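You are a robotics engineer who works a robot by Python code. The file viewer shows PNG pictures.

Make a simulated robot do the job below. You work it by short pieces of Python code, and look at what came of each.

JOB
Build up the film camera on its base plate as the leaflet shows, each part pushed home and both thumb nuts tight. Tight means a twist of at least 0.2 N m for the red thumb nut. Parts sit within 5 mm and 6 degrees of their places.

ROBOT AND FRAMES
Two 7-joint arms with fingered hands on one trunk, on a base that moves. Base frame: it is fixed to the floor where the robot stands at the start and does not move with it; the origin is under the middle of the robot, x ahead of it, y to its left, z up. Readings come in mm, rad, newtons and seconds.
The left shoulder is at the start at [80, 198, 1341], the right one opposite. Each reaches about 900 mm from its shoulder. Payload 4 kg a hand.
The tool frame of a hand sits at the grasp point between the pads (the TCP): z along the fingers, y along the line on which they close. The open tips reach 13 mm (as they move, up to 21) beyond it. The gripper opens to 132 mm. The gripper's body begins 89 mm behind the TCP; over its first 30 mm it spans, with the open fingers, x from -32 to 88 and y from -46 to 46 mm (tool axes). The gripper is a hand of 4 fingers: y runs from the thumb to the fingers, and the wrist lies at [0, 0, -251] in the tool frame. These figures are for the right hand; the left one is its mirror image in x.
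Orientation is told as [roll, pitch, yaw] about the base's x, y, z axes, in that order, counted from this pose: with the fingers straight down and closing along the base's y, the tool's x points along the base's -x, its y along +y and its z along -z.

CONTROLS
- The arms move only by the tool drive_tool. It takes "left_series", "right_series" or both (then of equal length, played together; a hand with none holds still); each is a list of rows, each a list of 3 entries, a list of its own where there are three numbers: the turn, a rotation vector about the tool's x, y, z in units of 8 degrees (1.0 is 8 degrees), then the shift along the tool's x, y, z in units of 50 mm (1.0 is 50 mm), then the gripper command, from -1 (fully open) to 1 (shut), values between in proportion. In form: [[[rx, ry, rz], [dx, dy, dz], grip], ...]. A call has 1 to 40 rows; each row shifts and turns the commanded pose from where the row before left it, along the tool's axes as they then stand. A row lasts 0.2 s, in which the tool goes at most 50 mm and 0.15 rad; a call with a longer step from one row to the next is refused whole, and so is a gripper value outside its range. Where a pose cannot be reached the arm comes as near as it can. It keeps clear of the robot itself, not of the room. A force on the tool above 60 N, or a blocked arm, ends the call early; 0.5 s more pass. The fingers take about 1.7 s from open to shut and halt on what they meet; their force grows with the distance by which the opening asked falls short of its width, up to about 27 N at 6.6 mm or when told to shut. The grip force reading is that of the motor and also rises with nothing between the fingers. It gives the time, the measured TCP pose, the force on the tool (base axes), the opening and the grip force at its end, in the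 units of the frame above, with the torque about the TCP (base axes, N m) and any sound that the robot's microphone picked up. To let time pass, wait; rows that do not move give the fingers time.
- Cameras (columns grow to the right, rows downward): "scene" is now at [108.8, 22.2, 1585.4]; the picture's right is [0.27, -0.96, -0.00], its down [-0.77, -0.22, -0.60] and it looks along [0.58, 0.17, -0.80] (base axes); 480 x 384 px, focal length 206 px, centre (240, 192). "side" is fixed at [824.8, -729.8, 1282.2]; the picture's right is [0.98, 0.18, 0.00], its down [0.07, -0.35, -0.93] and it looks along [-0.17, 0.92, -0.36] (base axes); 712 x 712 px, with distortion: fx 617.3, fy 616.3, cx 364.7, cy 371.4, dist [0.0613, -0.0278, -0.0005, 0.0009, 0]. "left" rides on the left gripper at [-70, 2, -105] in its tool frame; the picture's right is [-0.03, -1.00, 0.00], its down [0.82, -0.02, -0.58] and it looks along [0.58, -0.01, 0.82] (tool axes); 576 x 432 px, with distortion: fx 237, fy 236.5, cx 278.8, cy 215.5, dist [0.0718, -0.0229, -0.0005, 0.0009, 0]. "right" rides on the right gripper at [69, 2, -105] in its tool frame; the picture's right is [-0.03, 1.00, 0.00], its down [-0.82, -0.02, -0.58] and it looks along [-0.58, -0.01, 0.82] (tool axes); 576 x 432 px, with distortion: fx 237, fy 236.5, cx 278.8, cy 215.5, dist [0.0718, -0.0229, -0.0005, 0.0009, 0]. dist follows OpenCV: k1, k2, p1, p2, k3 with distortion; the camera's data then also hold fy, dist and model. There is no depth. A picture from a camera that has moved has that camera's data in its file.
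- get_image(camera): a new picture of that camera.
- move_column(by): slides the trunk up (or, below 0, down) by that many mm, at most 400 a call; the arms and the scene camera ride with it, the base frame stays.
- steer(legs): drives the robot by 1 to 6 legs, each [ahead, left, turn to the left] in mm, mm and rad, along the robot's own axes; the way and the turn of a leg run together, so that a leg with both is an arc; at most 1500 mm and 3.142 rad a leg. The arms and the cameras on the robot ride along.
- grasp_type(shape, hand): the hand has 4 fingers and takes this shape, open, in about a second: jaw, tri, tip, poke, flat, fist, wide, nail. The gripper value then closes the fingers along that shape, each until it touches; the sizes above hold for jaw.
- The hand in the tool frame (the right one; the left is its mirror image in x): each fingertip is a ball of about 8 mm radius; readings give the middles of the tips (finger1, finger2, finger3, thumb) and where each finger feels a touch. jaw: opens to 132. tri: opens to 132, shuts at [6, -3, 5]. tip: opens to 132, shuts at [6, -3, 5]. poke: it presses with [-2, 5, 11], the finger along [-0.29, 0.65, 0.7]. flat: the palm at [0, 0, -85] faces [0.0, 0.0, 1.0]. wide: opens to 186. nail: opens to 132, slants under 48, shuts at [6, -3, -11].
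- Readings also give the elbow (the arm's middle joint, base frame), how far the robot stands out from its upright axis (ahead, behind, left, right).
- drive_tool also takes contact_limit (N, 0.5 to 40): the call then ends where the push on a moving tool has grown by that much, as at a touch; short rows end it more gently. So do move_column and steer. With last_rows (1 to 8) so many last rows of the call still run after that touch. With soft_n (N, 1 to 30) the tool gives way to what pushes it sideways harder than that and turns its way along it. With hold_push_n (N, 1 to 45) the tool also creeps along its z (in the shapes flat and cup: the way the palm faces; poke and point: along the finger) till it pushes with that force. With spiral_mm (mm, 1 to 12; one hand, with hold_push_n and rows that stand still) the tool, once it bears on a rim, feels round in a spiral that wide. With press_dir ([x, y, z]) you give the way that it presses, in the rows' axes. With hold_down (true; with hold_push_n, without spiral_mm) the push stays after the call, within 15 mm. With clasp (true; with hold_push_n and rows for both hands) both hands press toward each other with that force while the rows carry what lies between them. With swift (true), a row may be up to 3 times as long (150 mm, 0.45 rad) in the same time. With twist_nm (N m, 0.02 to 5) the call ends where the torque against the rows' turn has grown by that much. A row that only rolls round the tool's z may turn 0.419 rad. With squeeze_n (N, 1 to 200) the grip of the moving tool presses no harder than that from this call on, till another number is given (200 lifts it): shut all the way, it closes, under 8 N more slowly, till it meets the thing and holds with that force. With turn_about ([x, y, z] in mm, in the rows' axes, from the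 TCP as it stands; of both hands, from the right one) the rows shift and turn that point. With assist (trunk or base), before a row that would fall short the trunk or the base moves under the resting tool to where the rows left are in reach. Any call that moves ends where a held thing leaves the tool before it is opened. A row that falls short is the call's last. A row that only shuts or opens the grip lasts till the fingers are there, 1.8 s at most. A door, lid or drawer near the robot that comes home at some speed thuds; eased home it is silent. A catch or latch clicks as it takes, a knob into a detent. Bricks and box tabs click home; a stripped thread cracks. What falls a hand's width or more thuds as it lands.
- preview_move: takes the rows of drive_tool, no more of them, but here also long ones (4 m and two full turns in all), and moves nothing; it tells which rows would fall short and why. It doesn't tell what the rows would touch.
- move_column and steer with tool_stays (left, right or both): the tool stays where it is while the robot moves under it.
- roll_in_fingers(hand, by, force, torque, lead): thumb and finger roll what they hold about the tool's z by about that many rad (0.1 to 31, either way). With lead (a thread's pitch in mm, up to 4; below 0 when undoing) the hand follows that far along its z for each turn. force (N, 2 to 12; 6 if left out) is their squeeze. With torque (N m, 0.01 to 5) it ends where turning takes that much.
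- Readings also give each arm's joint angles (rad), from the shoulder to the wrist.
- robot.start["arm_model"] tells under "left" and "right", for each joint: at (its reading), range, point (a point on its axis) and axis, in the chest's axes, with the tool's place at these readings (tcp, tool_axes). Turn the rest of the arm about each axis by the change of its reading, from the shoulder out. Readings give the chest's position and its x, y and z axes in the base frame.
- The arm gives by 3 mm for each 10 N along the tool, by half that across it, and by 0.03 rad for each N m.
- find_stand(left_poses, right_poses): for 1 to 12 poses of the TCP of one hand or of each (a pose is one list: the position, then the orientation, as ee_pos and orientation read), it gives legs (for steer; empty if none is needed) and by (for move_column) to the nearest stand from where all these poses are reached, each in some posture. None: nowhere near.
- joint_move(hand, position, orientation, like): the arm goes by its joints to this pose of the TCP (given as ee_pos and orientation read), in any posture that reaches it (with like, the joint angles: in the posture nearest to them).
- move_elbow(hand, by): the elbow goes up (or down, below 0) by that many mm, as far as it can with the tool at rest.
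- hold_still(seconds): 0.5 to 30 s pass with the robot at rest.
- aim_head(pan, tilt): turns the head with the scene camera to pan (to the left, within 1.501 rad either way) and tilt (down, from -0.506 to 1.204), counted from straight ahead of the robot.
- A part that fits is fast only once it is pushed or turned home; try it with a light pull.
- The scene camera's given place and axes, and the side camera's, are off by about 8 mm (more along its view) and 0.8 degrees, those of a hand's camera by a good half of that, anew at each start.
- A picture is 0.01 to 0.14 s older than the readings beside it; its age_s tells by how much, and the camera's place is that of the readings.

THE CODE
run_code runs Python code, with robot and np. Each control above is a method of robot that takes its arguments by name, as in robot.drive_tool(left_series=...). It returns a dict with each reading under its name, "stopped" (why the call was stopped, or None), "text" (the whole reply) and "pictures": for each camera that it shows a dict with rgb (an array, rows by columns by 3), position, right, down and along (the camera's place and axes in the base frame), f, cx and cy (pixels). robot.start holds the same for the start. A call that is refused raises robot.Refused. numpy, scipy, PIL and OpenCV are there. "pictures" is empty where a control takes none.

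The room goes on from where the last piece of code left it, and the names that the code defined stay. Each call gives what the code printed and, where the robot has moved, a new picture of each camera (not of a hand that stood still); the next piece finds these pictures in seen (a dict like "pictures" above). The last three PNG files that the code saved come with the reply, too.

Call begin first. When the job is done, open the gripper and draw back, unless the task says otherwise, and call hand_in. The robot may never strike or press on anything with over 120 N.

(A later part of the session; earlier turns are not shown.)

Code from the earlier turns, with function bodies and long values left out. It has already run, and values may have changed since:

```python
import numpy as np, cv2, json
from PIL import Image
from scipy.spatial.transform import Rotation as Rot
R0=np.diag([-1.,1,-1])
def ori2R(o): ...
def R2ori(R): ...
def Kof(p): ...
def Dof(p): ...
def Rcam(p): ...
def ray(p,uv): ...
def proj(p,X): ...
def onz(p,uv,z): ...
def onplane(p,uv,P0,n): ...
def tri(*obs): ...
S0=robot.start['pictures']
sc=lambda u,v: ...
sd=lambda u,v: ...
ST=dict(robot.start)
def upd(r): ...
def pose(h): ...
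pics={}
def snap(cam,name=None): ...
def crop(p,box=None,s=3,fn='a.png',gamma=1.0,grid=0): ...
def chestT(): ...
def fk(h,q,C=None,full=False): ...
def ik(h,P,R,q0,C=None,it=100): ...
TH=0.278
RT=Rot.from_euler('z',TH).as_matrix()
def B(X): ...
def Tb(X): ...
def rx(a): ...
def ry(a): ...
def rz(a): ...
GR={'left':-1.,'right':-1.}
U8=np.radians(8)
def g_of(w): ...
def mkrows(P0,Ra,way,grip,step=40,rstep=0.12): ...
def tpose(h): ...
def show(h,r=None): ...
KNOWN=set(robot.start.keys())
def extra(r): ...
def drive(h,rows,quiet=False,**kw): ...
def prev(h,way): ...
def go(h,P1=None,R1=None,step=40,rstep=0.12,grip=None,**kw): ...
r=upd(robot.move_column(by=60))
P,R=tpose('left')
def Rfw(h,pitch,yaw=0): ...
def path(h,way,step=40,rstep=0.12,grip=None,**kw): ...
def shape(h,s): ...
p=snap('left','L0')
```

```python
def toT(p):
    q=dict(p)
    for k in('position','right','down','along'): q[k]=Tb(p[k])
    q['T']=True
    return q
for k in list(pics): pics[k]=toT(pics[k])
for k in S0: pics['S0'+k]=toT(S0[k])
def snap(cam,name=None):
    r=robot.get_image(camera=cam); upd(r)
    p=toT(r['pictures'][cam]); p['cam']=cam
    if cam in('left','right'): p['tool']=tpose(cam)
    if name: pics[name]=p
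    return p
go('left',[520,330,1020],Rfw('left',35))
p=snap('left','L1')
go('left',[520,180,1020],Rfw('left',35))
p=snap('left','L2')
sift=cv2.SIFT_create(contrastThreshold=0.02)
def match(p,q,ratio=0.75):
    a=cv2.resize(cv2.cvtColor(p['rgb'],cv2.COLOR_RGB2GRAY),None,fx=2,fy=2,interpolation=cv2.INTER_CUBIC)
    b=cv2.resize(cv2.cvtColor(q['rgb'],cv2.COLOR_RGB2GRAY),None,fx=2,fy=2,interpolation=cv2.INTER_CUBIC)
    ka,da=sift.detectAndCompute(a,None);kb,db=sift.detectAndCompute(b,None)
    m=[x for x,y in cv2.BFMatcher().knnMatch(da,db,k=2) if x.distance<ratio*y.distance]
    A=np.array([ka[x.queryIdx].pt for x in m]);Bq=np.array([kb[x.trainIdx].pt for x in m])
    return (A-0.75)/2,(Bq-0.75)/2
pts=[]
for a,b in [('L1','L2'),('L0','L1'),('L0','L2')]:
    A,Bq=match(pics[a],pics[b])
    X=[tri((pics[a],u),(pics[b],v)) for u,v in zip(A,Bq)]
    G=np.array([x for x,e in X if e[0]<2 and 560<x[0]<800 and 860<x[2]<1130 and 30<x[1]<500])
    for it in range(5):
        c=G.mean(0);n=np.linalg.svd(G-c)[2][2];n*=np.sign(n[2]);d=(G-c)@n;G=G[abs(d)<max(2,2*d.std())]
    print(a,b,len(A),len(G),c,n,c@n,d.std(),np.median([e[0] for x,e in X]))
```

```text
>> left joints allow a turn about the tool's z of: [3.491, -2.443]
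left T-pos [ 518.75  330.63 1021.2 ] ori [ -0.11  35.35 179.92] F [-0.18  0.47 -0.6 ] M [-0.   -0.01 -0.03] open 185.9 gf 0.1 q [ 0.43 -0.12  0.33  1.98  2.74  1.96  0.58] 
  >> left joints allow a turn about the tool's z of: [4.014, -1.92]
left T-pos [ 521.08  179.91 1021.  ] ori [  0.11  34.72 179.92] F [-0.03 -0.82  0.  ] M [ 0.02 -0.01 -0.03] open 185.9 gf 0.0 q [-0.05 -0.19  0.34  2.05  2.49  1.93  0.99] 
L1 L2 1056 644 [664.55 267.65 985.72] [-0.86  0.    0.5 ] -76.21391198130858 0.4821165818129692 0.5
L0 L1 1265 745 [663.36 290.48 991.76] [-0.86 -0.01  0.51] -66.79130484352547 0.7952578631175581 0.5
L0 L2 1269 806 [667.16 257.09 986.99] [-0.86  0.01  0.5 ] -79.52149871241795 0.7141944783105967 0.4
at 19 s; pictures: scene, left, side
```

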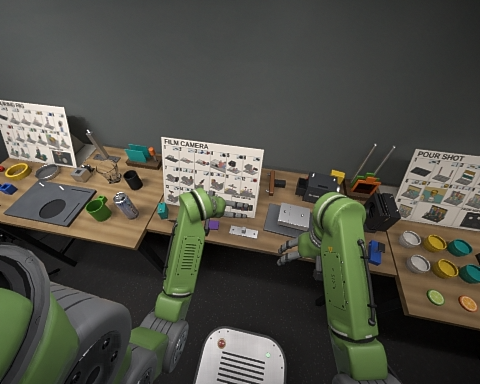

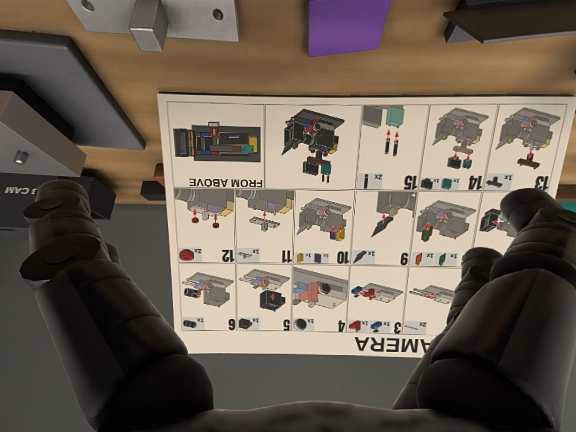

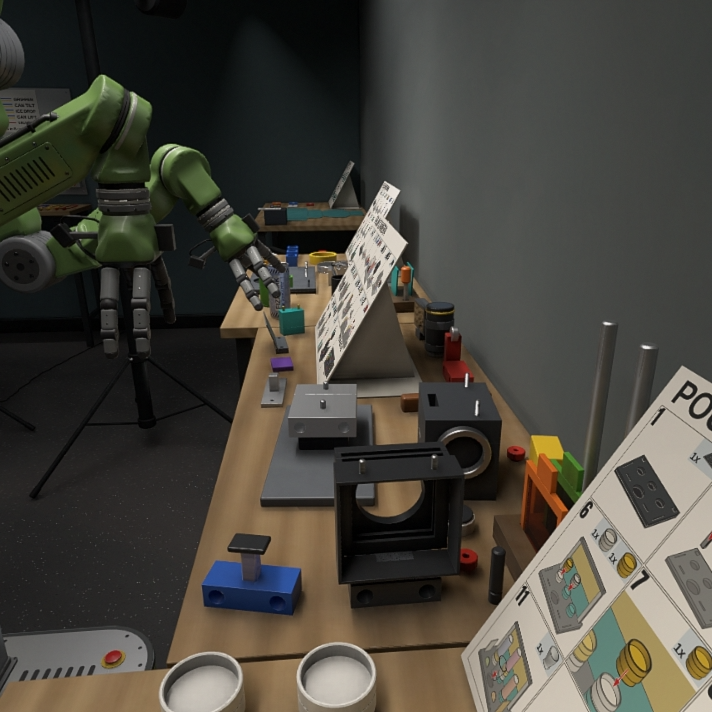

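```python
Lc=np.array([664.5,267,986.]);Ln=np.array([-0.866,0,0.5]);Lup=np.array([0.5,0,0.866])
f0=lambda x,y:(575-(x/2.5-0.3),431-(y/2.5-0.3))
for xy in [(360,270),(275,868),(1200,883),(372,325),(350,483),(327,653),(298,845),(1181,863),(1157,660)]:
    X=onplane(pics['L0'],f0(*xy),Lc,Ln);print(xy,X,(X-Lc)@Lup)
def rect(p,v0,v1,s0,s1,res=6):
    vv,ss=np.meshgrid(np.arange(v0,v1,-1/res),np.arange(s0,s1,-1/res))
    X=Lc+ss[...,None]*Lup+(vv-Lc[1])[...,None]*np.array([0,1,0])
    uv=fproj(p,X.reshape(-1,3)).reshape(*vv.shape,2).astype(np.float32)
    return cv2.remap(p['rgb'],uv[...,0],uv[...,1],cv2.INTER_LANCZOS4)
def fproj(p,X):
    Xc=(np.asarray(X,float)-p['position'])@Rcam(p)
    x=Xc[...,0]/Xc[...,2];y=Xc[...,1]/Xc[...,2];k=Dof(p);r2=np.minimum(x*x+y*y,3.5)
    f=1+k[0]*r2+k[1]*r2*r2
    xd=x*f+2*k[2]*x*y+k[3]*(r2+2*x*x);yd=y*f+k[2]*(r2+2*y*y)+2*k[3]*x*y
    K=Kof(p);return np.stack([K[0,0]*xd+K[0,2],K[1,1]*yd+K[1,2]],-1)
def Lpose(v,s,d=12): return Lc+Lup*s+Ln*d+np.array([0,v-Lc[1],0])
prev('left',[(Lpose(200,90,60),Rfw('left',60)),(Lpose(130,90),Rfw('left',60)),(Lpose(400,90),Rfw('left',60)),(Lpose(400,20),Rfw('left',60))])
```

```text
(360, 270) [ 745.7   477.73 1126.64] 162.39297426727106
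(275, 868) [593.3  475.99 862.68] -142.39984074597407
(1200, 883) [596.15  54.3  867.62] -136.6964464105289
(372, 325) [ 729.67  467.87 1098.87] 130.32962288104312
(350, 483) [ 685.37  468.88 1022.15] 41.7381690501419
(327, 653) [641.89 468.06 946.85] -45.21050426473961
(298, 845) [598.19 467.3  871.16] -132.60899382285882
(1181, 863) [600.07  61.52 874.41] -128.84784609752003
(1157, 660) [645.02  62.1  952.26] -38.958728734770254
left hand would fall short: row 4, 5, 6, 7 (row 4: joint 5 at its end (1 is at the shoulder); short by 6.0 mm and 0.0 rad; another posture of the arm reaches the last pose; with assist the robot looks for a place from which the rows are in reach)
left fingertips at the last pose, as now bent (base frame): [[537.0, 464.0, 1000.0], [555.0, 469.0, 1031.0], [498.0, 665.0, 1031.0], [479.0, 659.0, 1000.0]]
at 19 s; pictures: scene, side
```

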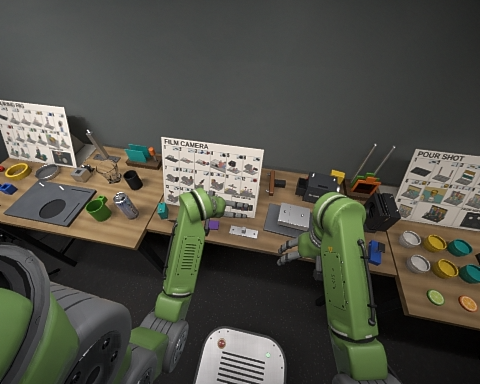

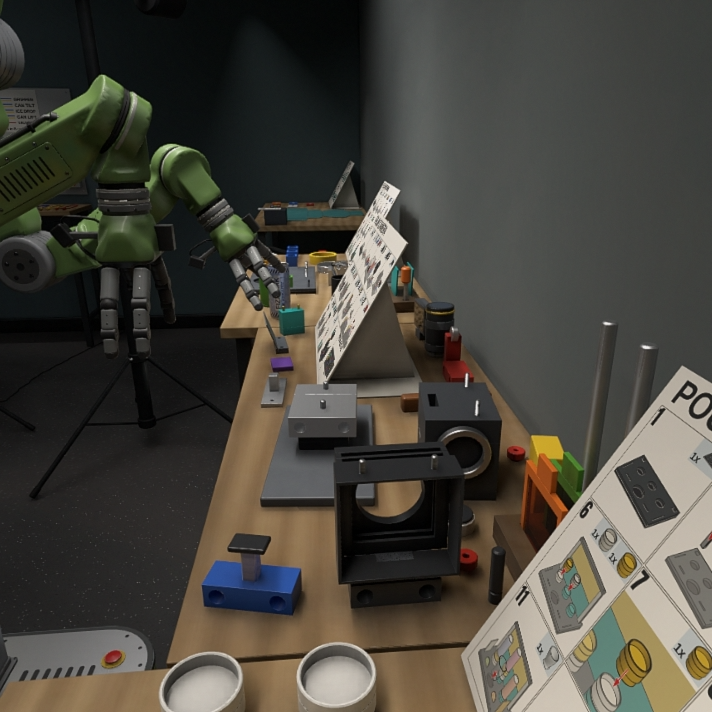

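```python
def flat_rows(lst,s0,s1,fn,res=5):
    ims=[rect(pics[n],v0,v1,s0,s1,res) for n,v0,v1 in lst]
    Image.fromarray(np.hstack(ims)).save(fn)
go('left',Lpose(180,110,70),Rfw('left',55))
for i,v in enumerate([130,265,400]):
    r=go('left',Lpose(v,122,14),Rfw('left',55)); snap('left','row1_%d'%i)
    if r['stopped']: break
flat_rows([('row1_2',470,331),('row1_1',335,265)],135,40,'a.png',7)
flat_rows([('row1_1',267,196),('row1_0',199,58)],135,40,'b.png',7)
```

```text
>> left joints allow a turn about the tool's z of: [4.189, -1.745]
left T-pos [ 659.46  180.14 1118.5 ] ori [   0.4    55.23 -179.51] F [0.51 0.69 1.  ] M [-0.    0.02  0.03] open 185.9 gf 0.0 q [-0.04  0.09  0.29  1.88  2.65  1.54  1.16] 
  >> left joints allow a turn about the tool's z of: [4.363, -1.571]
left T-pos [ 711.28  129.26 1097.5 ] ori [ -0.57  55.06 179.8 ] F [ 0.25 -0.59 -0.1 ] M [-0.   -0.01  0.01] open 185.9 gf 0.0 q [-0.16  0.26  0.22  1.66  2.59  1.4   1.32] 
  >> left joints allow a turn about the tool's z of: [0.0, 0.0]
left T-pos [ 714.35  266.08 1097.6 ] ori [ -0.4   54.26 179.8 ] F [ 0.99 -0.18 -0.7 ] M [0.03 0.01 0.  ] open 185.9 gf 0.1 q [0.16 0.28 0.23 1.65 2.86 1.44 1.02] 
  >> left hand out of reach, approached as far as the arm can: row 1 (row 1: joint 5 at its end (1 is at the shoulder); short by 36.0 mm and 0.017 rad)
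  >> left joints allow a turn about the tool's z of: [4.014, -1.92]
left T-pos [ 714.5   265.51 1097.6 ] ori [ -0.34  54.26 179.69] F [ 0.37 -0.52  0.7 ] M [-0.02  0.02  0.03] open 185.9 gf 0.1 q [0.16 0.28 0.23 1.65 2.86 1.44 1.02]
at 24 s; pictures: scene, left, side, a.png, b.png
```

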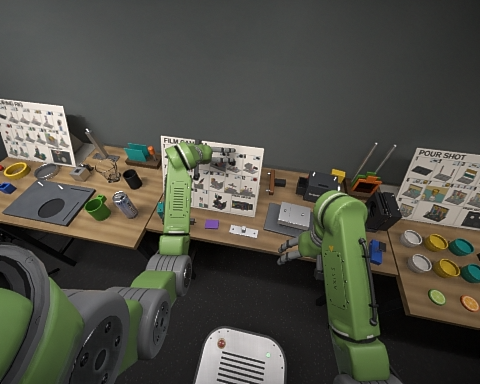

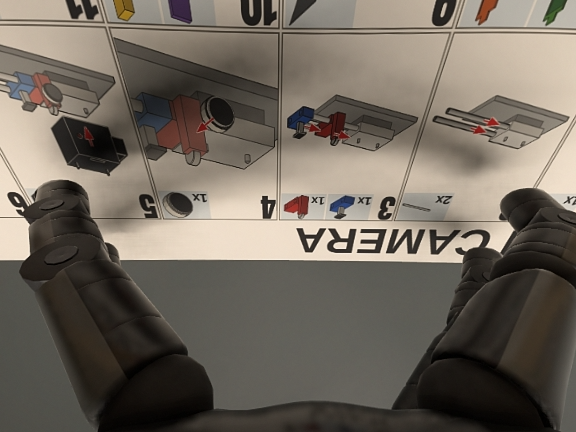

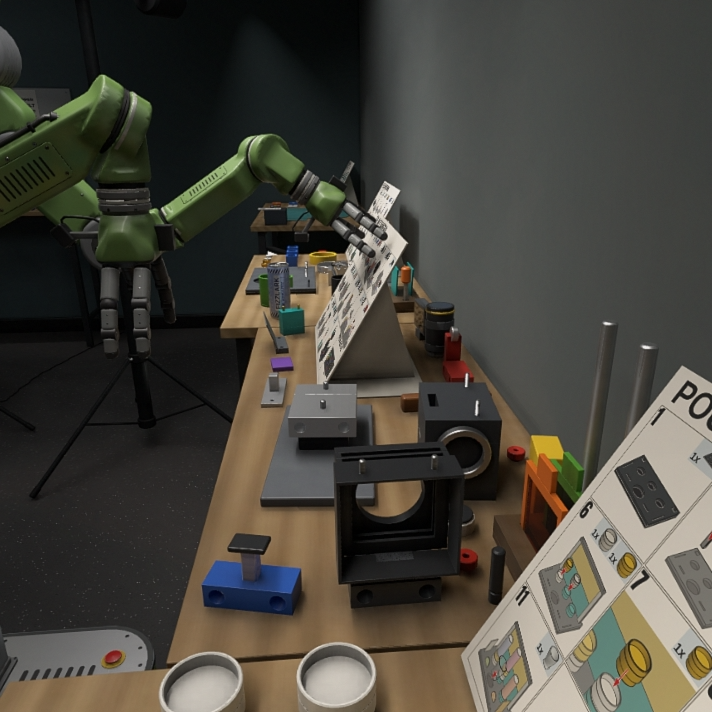

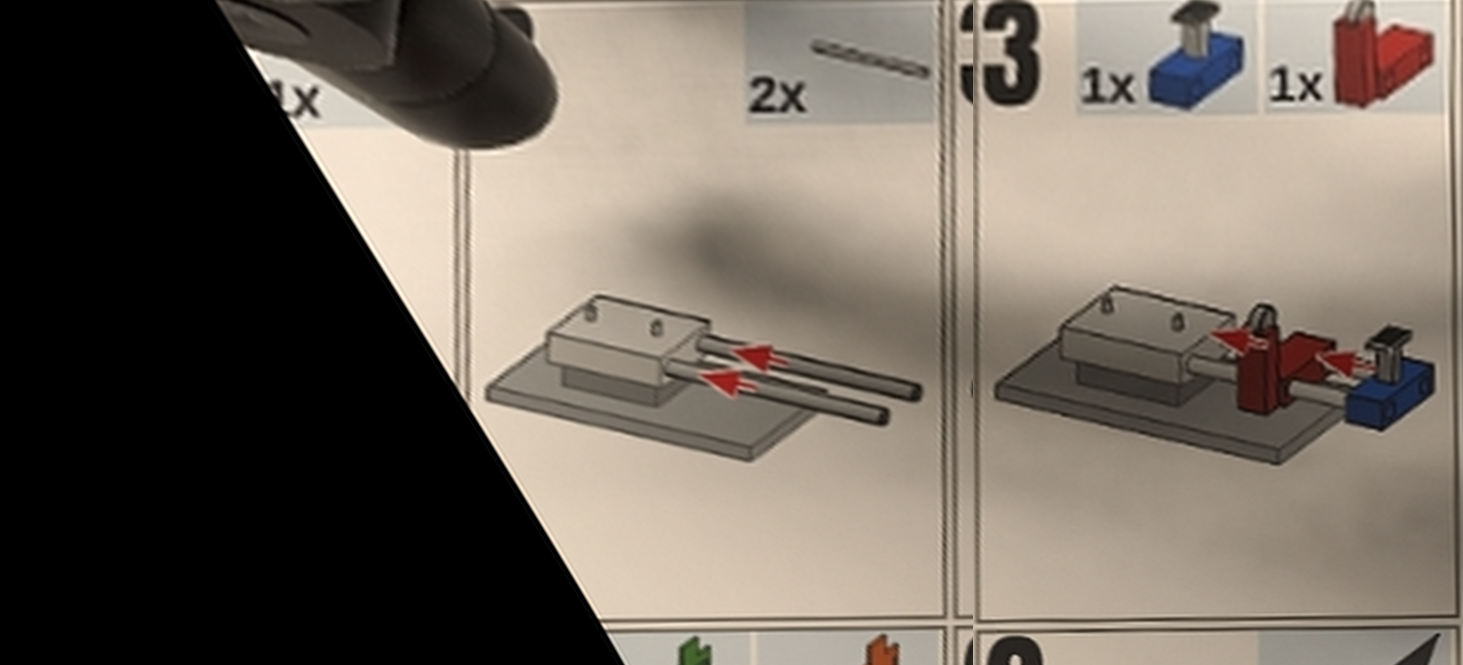

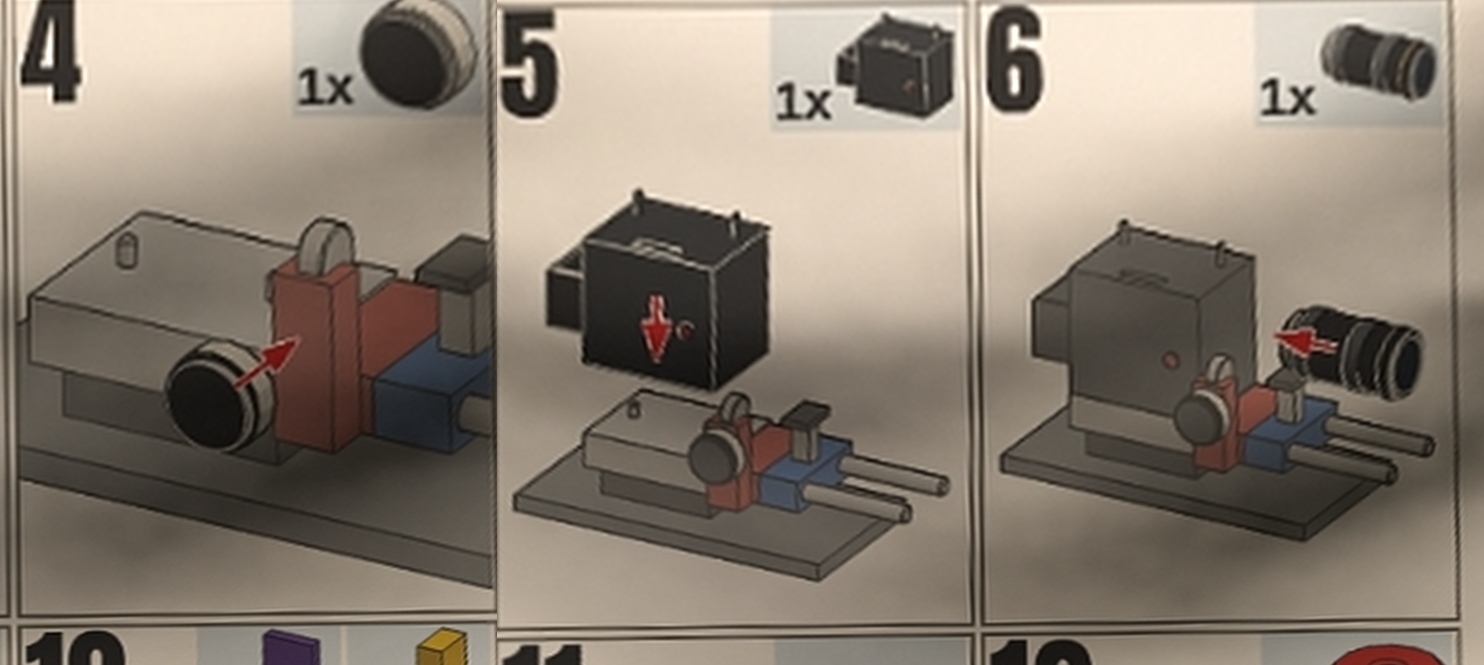

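```python
go('left',Lpose(200,60,50),Rfw('left',50))
r=upd(robot.steer(legs=[[0,170,0]])); extra(r); print(ST['robot x, y, heading']); show('left')
for i,v in enumerate([400,265,130]):
    r=go('left',Lpose(v,40,14),Rfw('left',52)); snap('left','row2_%d'%i)
    if r['stopped']: break
flat_rows([('row2_0',470,331),('row2_1',335,265)],47,-48,'a.png',7)
flat_rows([('row2_1',267,196),('row2_2',199,58)],47,-48,'b.png',7)
```

```text
>> left joints allow a turn about the tool's z of: [4.189, -1.745]
left T-pos [ 652.46  196.8  1062.1 ] ori [   0.06   50.25 -179.62] F [ 0.58 -0.16  0.  ] M [ 0.    0.04 -0.02] open 185.9 gf 0.0 q [0.   0.08 0.26 1.82 2.69 1.52 1.14] 
[-51.2, 165.0, 0.28]
left T-pos [ 651.29  373.09 1061.9 ] ori [   0.23   50.25 -179.22] F [0.32 0.74 0.2 ] M [-0.02 -0.04 -0.01] open 185.9 gf 0.0 q [0.   0.08 0.26 1.82 2.69 1.52 1.13] 
  >> left joints allow a turn about the tool's z of: [4.014, -1.745]
left T-pos [ 672.65  397.98 1028.1 ] ori [ -0.29  52.14 179.86] F [0.36 0.52 0.1 ] M [-0.02  0.03 -0.02] open 185.9 gf 0.0 q [0.07 0.12 0.18 1.72 2.84 1.31 1.13] 
  >> left joints allow a turn about the tool's z of: [4.363, -1.571]
left T-pos [ 672.01  266.41 1028.2 ] ori [ -0.34  52.02 179.75] F [-0.27 -0.23  0.2 ] M [0.05 0.02 0.05] open 185.9 gf 0.1 q [-0.26  0.14  0.19  1.68  2.54  1.33  1.45] 
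  >> left joints allow a turn about the tool's z of: [4.712, -1.222]
left T-pos [ 670.65  126.82 1028.3 ] ori [  0.4   51.8  179.98] F [0.4 0.3 0.4] M [-0.02  0.01  0.03] open 185.9 gf 0.0 q [-0.55  0.32  0.15  1.46  2.3   1.36  1.74]
at 31 s; pictures: scene, right, left, side, a.png, b.png
```

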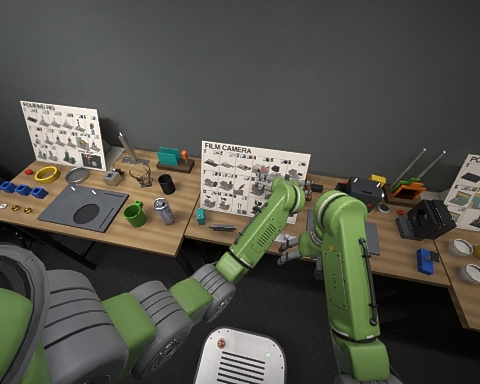

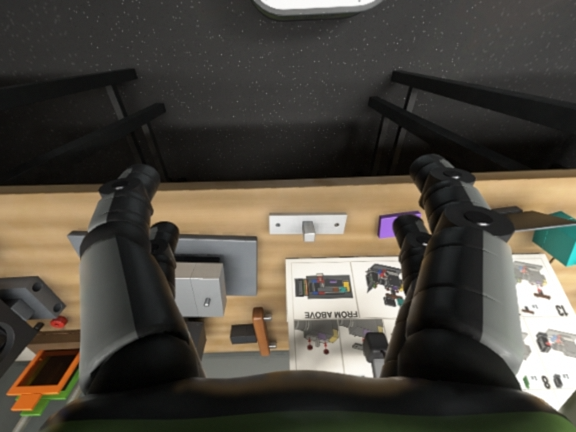

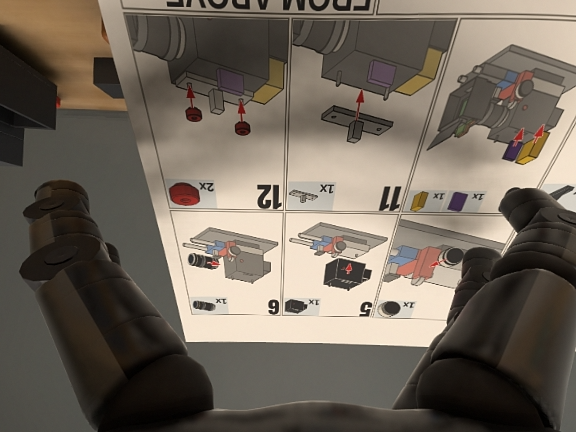

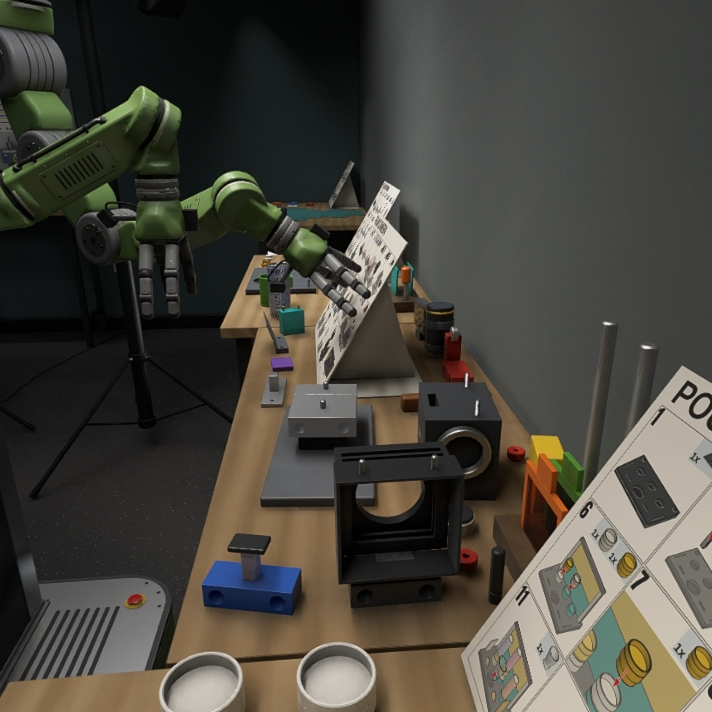

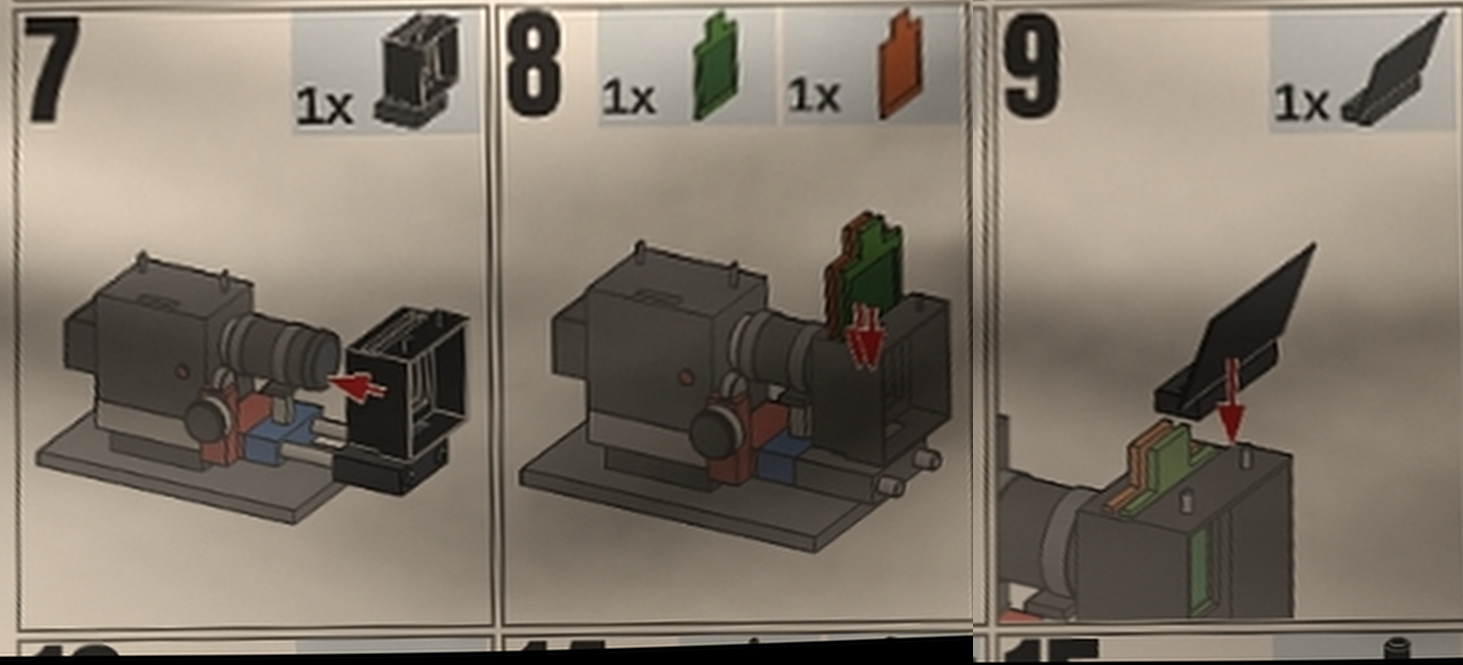

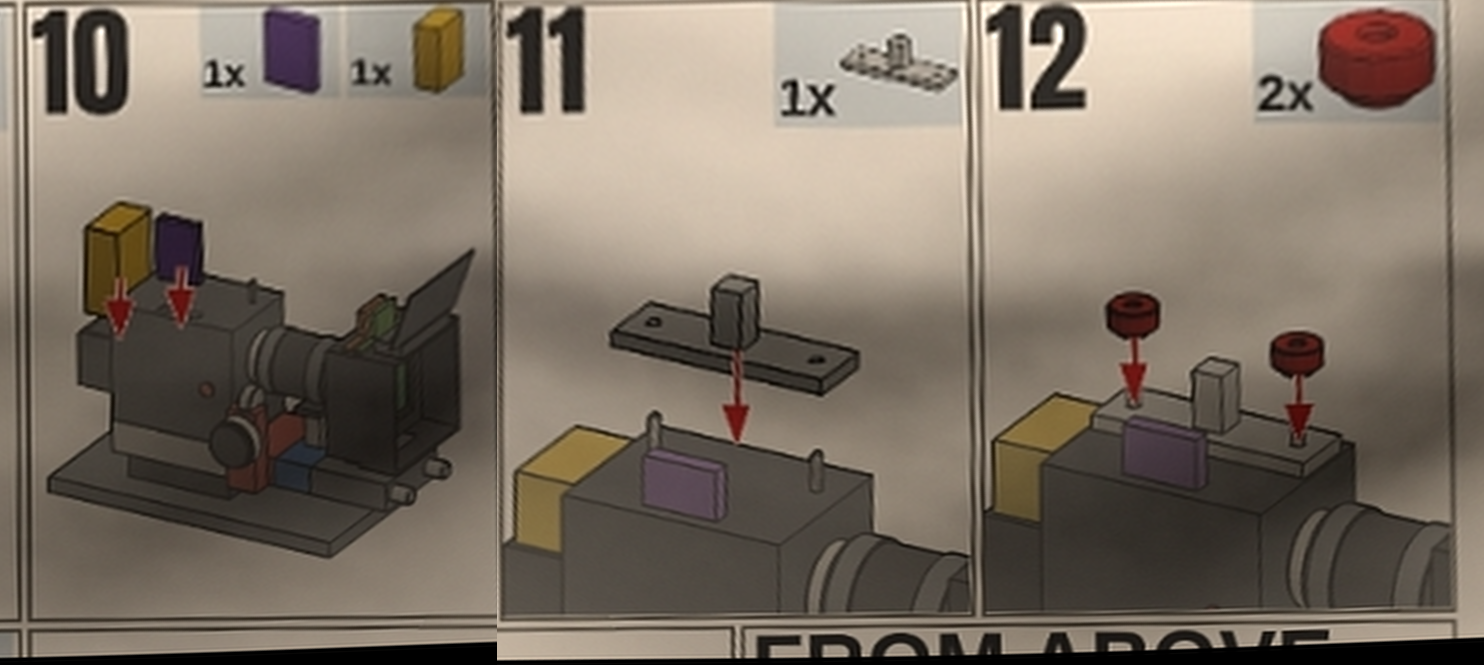

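```python
for i,v in enumerate([130,240,375]):
    r=go('left',Lpose(v,-45,16),Rfw('left',44)); snap('left','row3_%d'%i)
    if r['stopped']: break
flat_rows([('row3_2',470,331),('row3_1',335,265)],-40,-135,'a.png',7)
flat_rows([('row3_1',267,160),('row3_0',165,58)],-40,-135,'b.png',7.5)
```

```text
>> left joints allow a turn about the tool's z of: [4.887, -1.222]
left T-pos [630.03 129.88 954.2 ] ori [   0.     44.29 -179.97] F [0.78 0.19 0.  ] M [-0.01  0.01  0.02] open 185.9 gf 0.0 q [-0.57  0.25  0.12  1.45  2.33  1.38  1.78] 
  >> left joints allow a turn about the tool's z of: [4.538, -1.396]
left T-pos [625.77 241.75 955.3 ] ori [   0.4    43.66 -179.85] F [-0.    0.73 -0.4 ] M [ 0.01  0.02 -0.01] open 185.9 gf 0.0 q [-0.33  0.08  0.18  1.63  2.51  1.37  1.52] 
  >> left joints allow a turn about the tool's z of: [4.189, -1.745]
left T-pos [628.87 377.61 956.2 ] ori [  -0.4    44.   -179.91] F [ 0.25 -0.59 -0.4 ] M [-0.02 -0.01  0.02] open 185.9 gf 0.1 q [0.02 0.01 0.2  1.69 2.77 1.33 1.18]
at 34 s; pictures: scene, left, side, a.png, b.png
```

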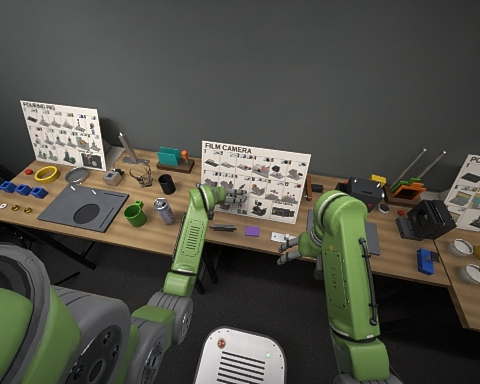

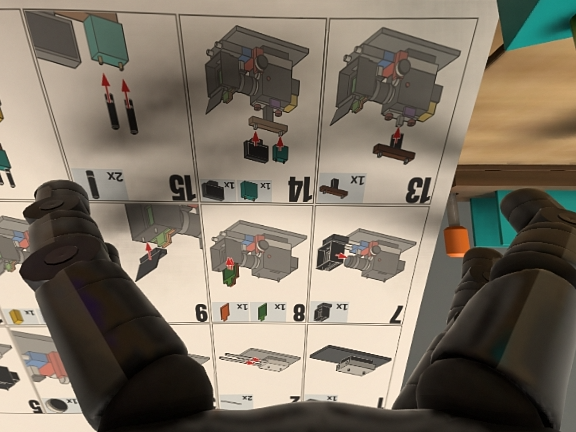

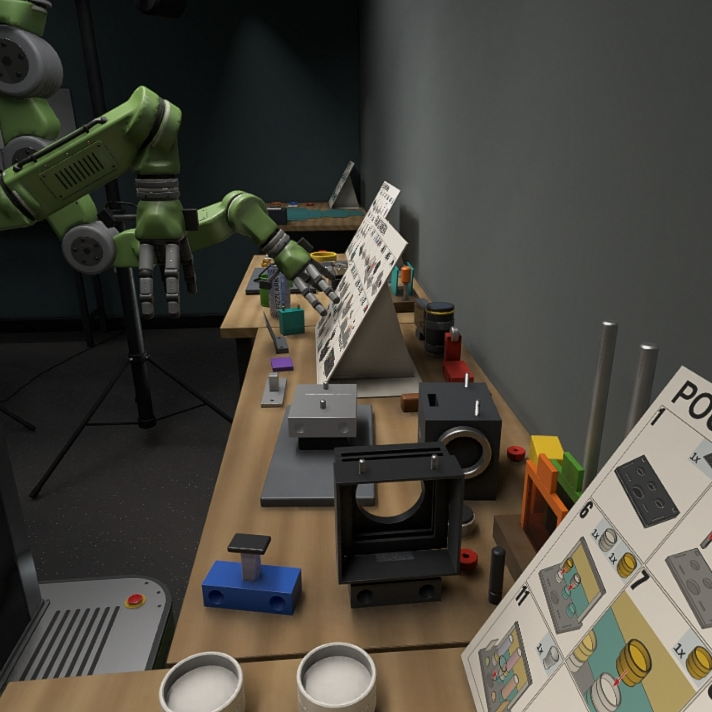

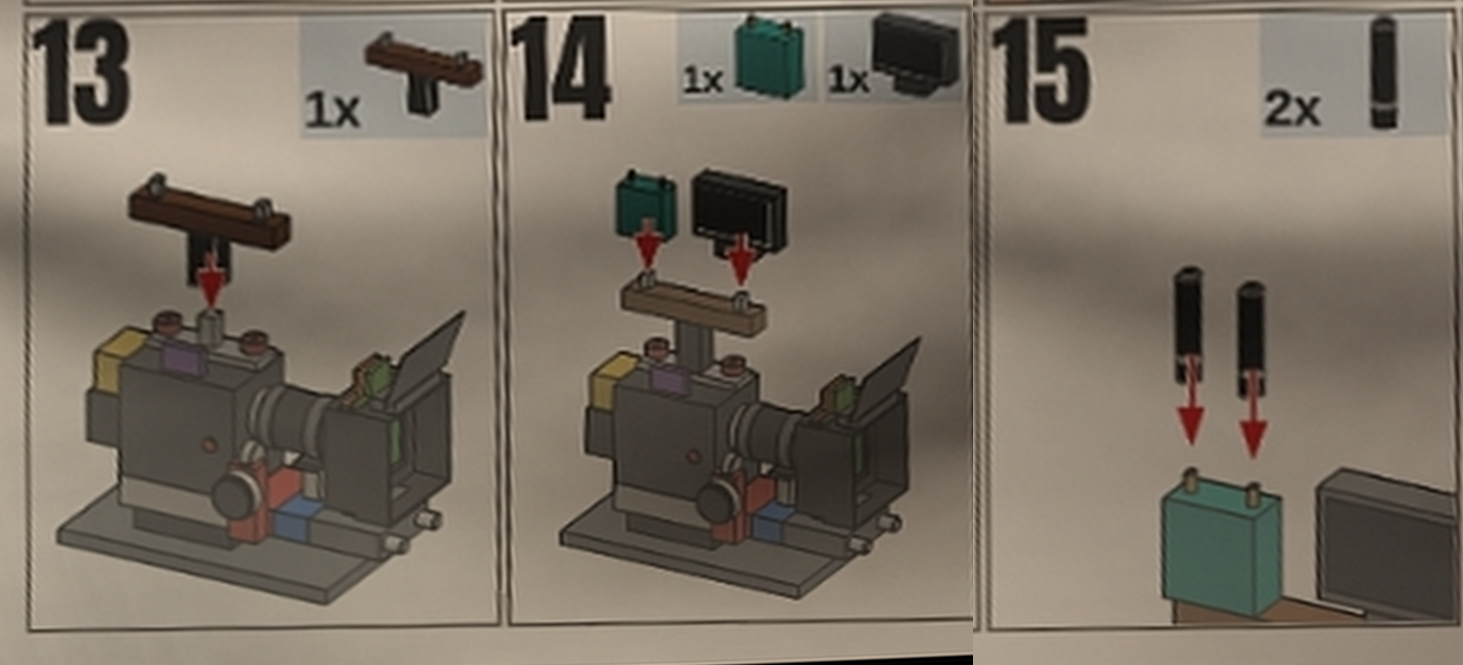

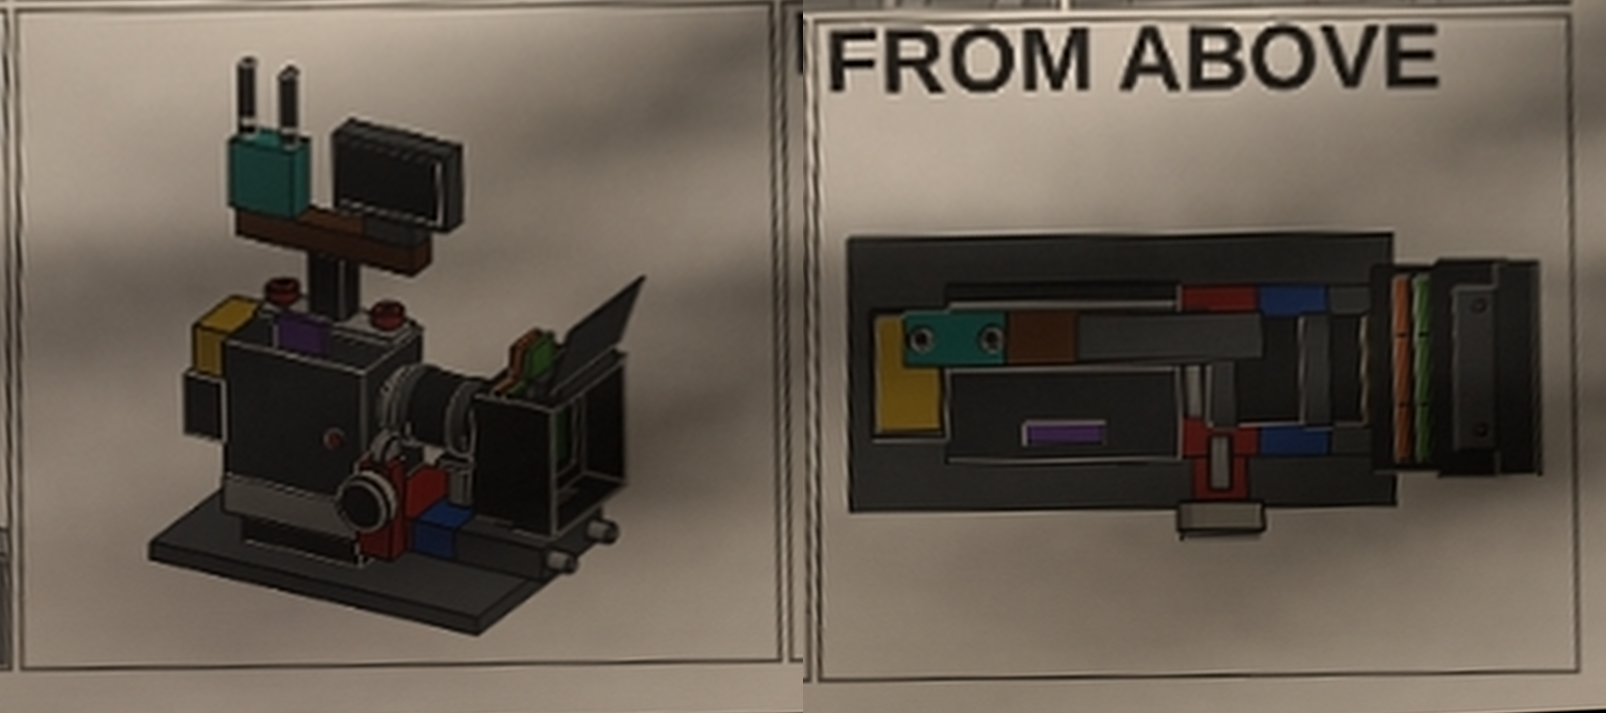

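```python
def Rbk(h,pitch,yaw=0):   # camera on the far side
    return rz(yaw)@ry(-pitch)@(rz(180) if h=='right' else np.eye(3))@R0
go('left',[530,370,1080],Rfw('left',40))
way=[([540,370,1130],ry(-35)@rz(90)@R0),([560,370,1200],Rbk('left',35)),([790,400,1200],Rbk('left',35)),([790,150,1200],Rbk('left',35))]
r=prev('left',way)
```

```text
>> left joints allow a turn about the tool's z of: [4.014, -2.094]
left T-pos [ 530.84  367.53 1079.  ] ori [   0.34   40.34 -179.79] F [0.27 0.23 0.2 ] M [-0.01  0.01 -0.01] open 185.9 gf 0.1 q [ 0.   -0.2   0.48  2.08  2.47  2.03  0.9 ] 
every row is in reach
left fingertips at the last pose, as now bent (base frame): [[698.0, 461.0, 1218.0], [669.0, 453.0, 1198.0], [725.0, 257.0, 1197.0], [752.0, 265.0, 1219.0]]
at 35 s; pictures: scene, left, side
```

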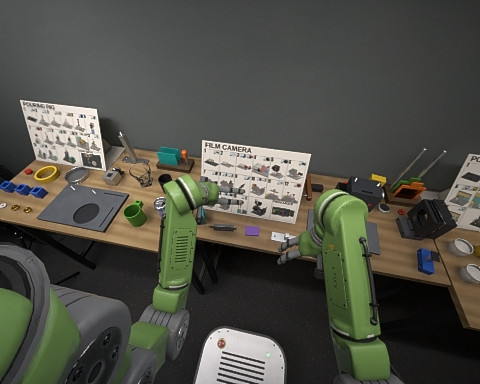

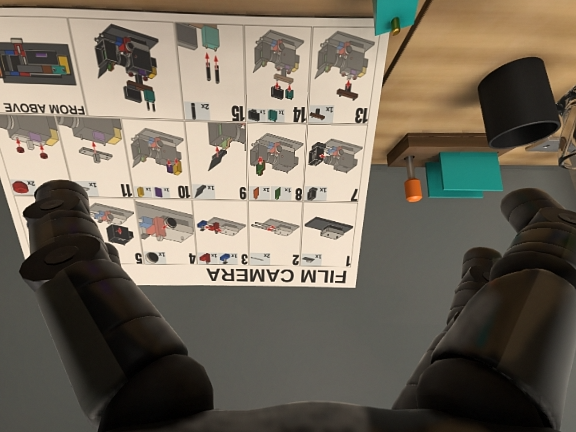

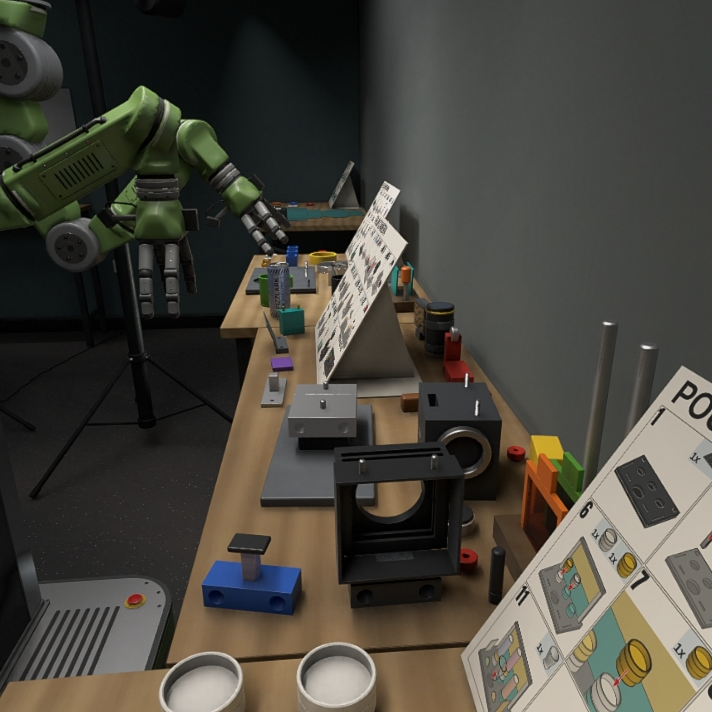

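```python
path('left',way[:3]); p=snap('left','B0'); crop(p,s=2,fn='a.png',grid=50)
go('left',[790,270,1200],Rbk('left',35)); p=snap('left','B1')
go('left',[790,140,1200],Rbk('left',35)); p=snap('left','B2'); crop(p,s=2,fn='b.png',grid=50)
```

```text
>> left joints allow a turn about the tool's z of: [0.873, -5.236]
left T-pos [ 790.16  401.26 1202.8 ] ori [  0.17 -34.66  -0.23] F [0.32 0.01 0.6 ] M [0.02 0.   0.02] open 185.9 gf 0.0 q [ 0.05  0.74  0.69  0.68  2.6   1.82 -2.19] 
  >> left joints allow a turn about the tool's z of: [1.047, -5.061]
left T-pos [ 789.06  269.5  1198.6 ] ori [ -0.11 -35.29   0.17] F [-0.01 -0.41  0.4 ] M [ 0.03 -0.01  0.  ] open 185.9 gf 0.1 q [-0.18  0.76  0.66  0.68  2.48  1.79 -1.98] 
  >> left joints allow a turn about the tool's z of: [1.396, -4.712]
left T-pos [ 790.33  141.33 1198.  ] ori [  0.17 -34.72  -0.34] F [ 0.19 -0.05  0.5 ] M [ 0.03 -0.01  0.01] open 185.9 gf 0.1 q [-0.38  1.    0.45  0.53  2.42  1.68 -1.73]
at 46 s; pictures: scene, left, side, a.png, b.png
```

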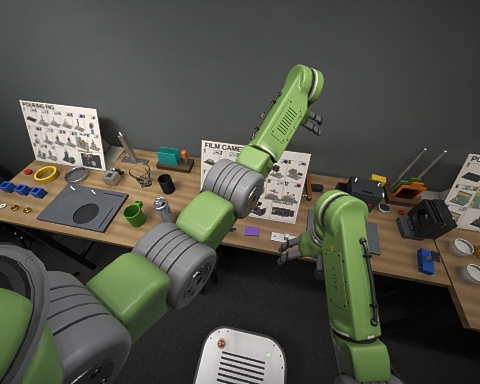

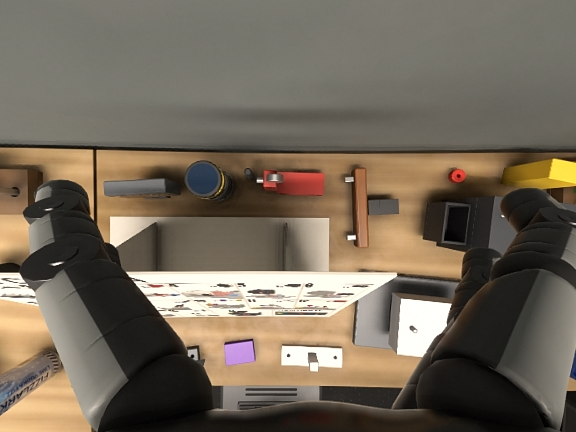

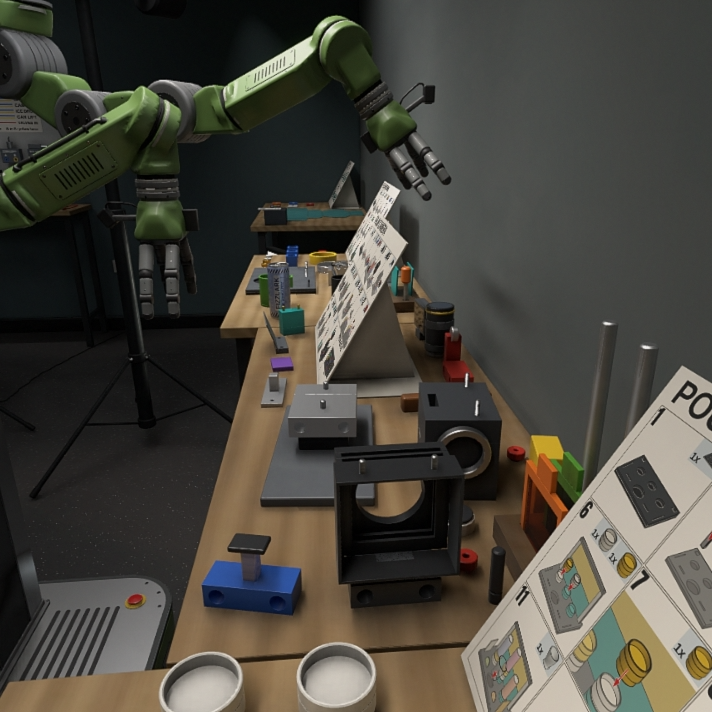

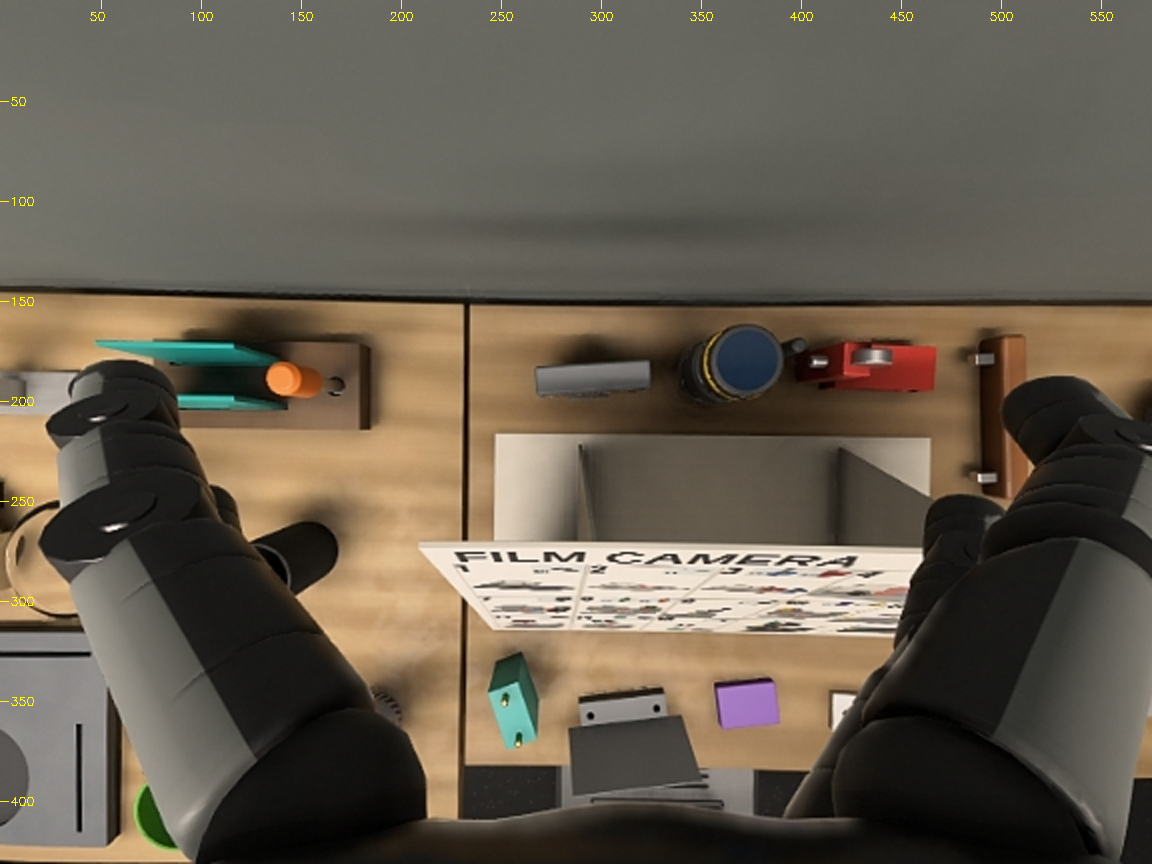

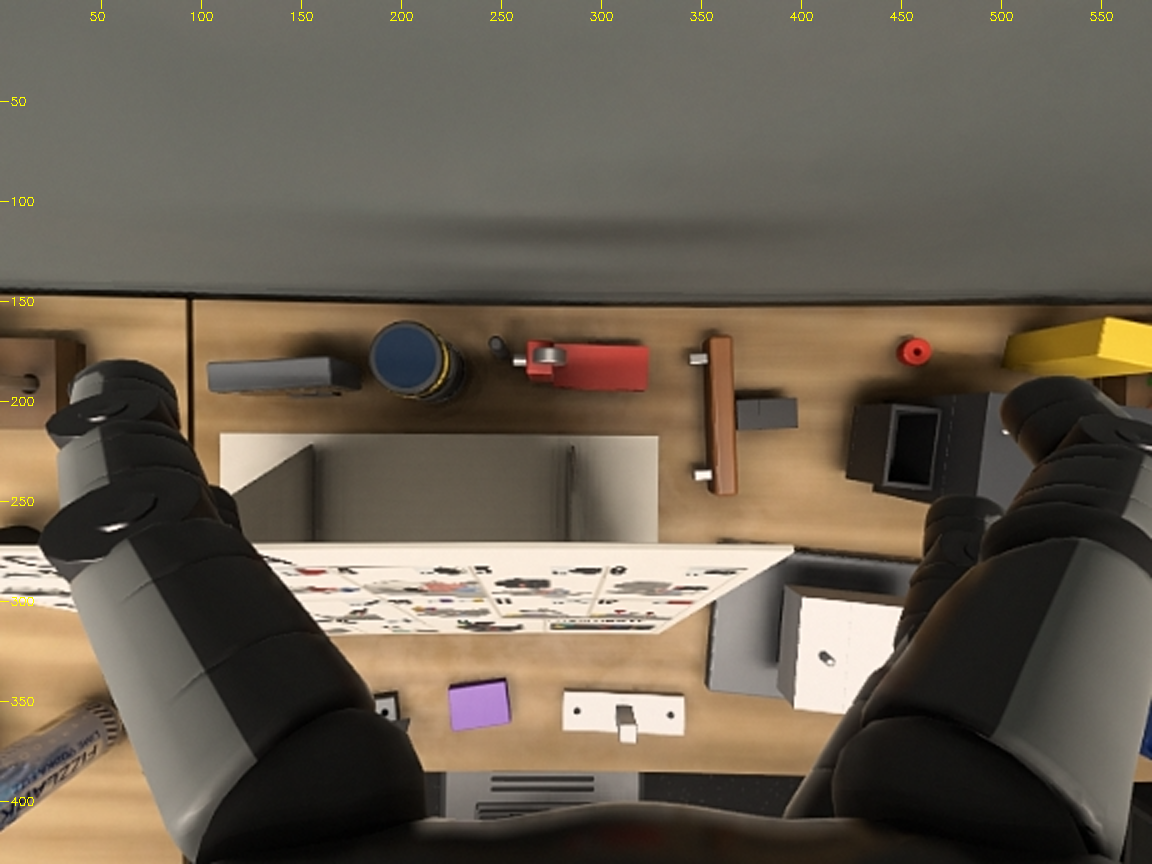

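```python
go('left',[760,300,1210],Rbk('left',35))
r=upd(robot.steer(legs=[[0,-380,0]])); extra(r); print(ST['robot x, y, heading']); show('left')
p=snap('left','B3'); crop(p,s=2,fn='a.png',grid=50)
go('left',[740,-200,1200],Rbk('left',35)); p=snap('left','B4')
r=upd(robot.steer(legs=[[0,-170,0]])); extra(r); print(ST['robot x, y, heading']); show('left')
p=snap('left','B5'); crop(p,s=2,fn='b.png',grid=50)
```

```text
>> left joints allow a turn about the tool's z of: [0.873, -5.061]
left T-pos [ 759.36  299.19 1209.5 ] ori [  0.06 -35.01  -0.06] F [ 0.25 -0.59 -0.5 ] M [0.   0.01 0.  ] open 185.9 gf 0.1 q [-0.13  0.61  0.81  0.77  2.44  1.92 -2.09] 
[59.1, -209.1, 0.293]
left T-pos [ 760.52  -82.27 1208.6 ] ori [ -0.11 -35.07   0.57] F [0.03 0.1  0.  ] M [-0.03 -0.02 -0.03] open 185.9 gf 0.0 q [-0.13  0.61  0.81  0.77  2.44  1.92 -2.09] 
  >> left joints allow a turn about the tool's z of: [1.222, -4.887]
left T-pos [ 743.39 -203.52 1199.9 ] ori [  0.11 -34.89  -0.  ] F [ 0.11 -0.34  0.4 ] M [0.01 0.02 0.01] open 185.9 gf 0.1 q [-0.35  0.64  0.76  0.75  2.33  1.91 -1.9 ] 
[107.2, -369.0, 0.29]
left T-pos [ 743.74 -370.64 1200.8 ] ori [  0.17 -34.89  -0.  ] F [-0.84  0.34  0.7 ] M [ 0.02 -0.01  0.03] open 185.9 gf 0.1 q [-0.35  0.64  0.76  0.75  2.33  1.91 -1.9 ]
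at 54 s; pictures: scene, right, left, side, a.png, b.png
```

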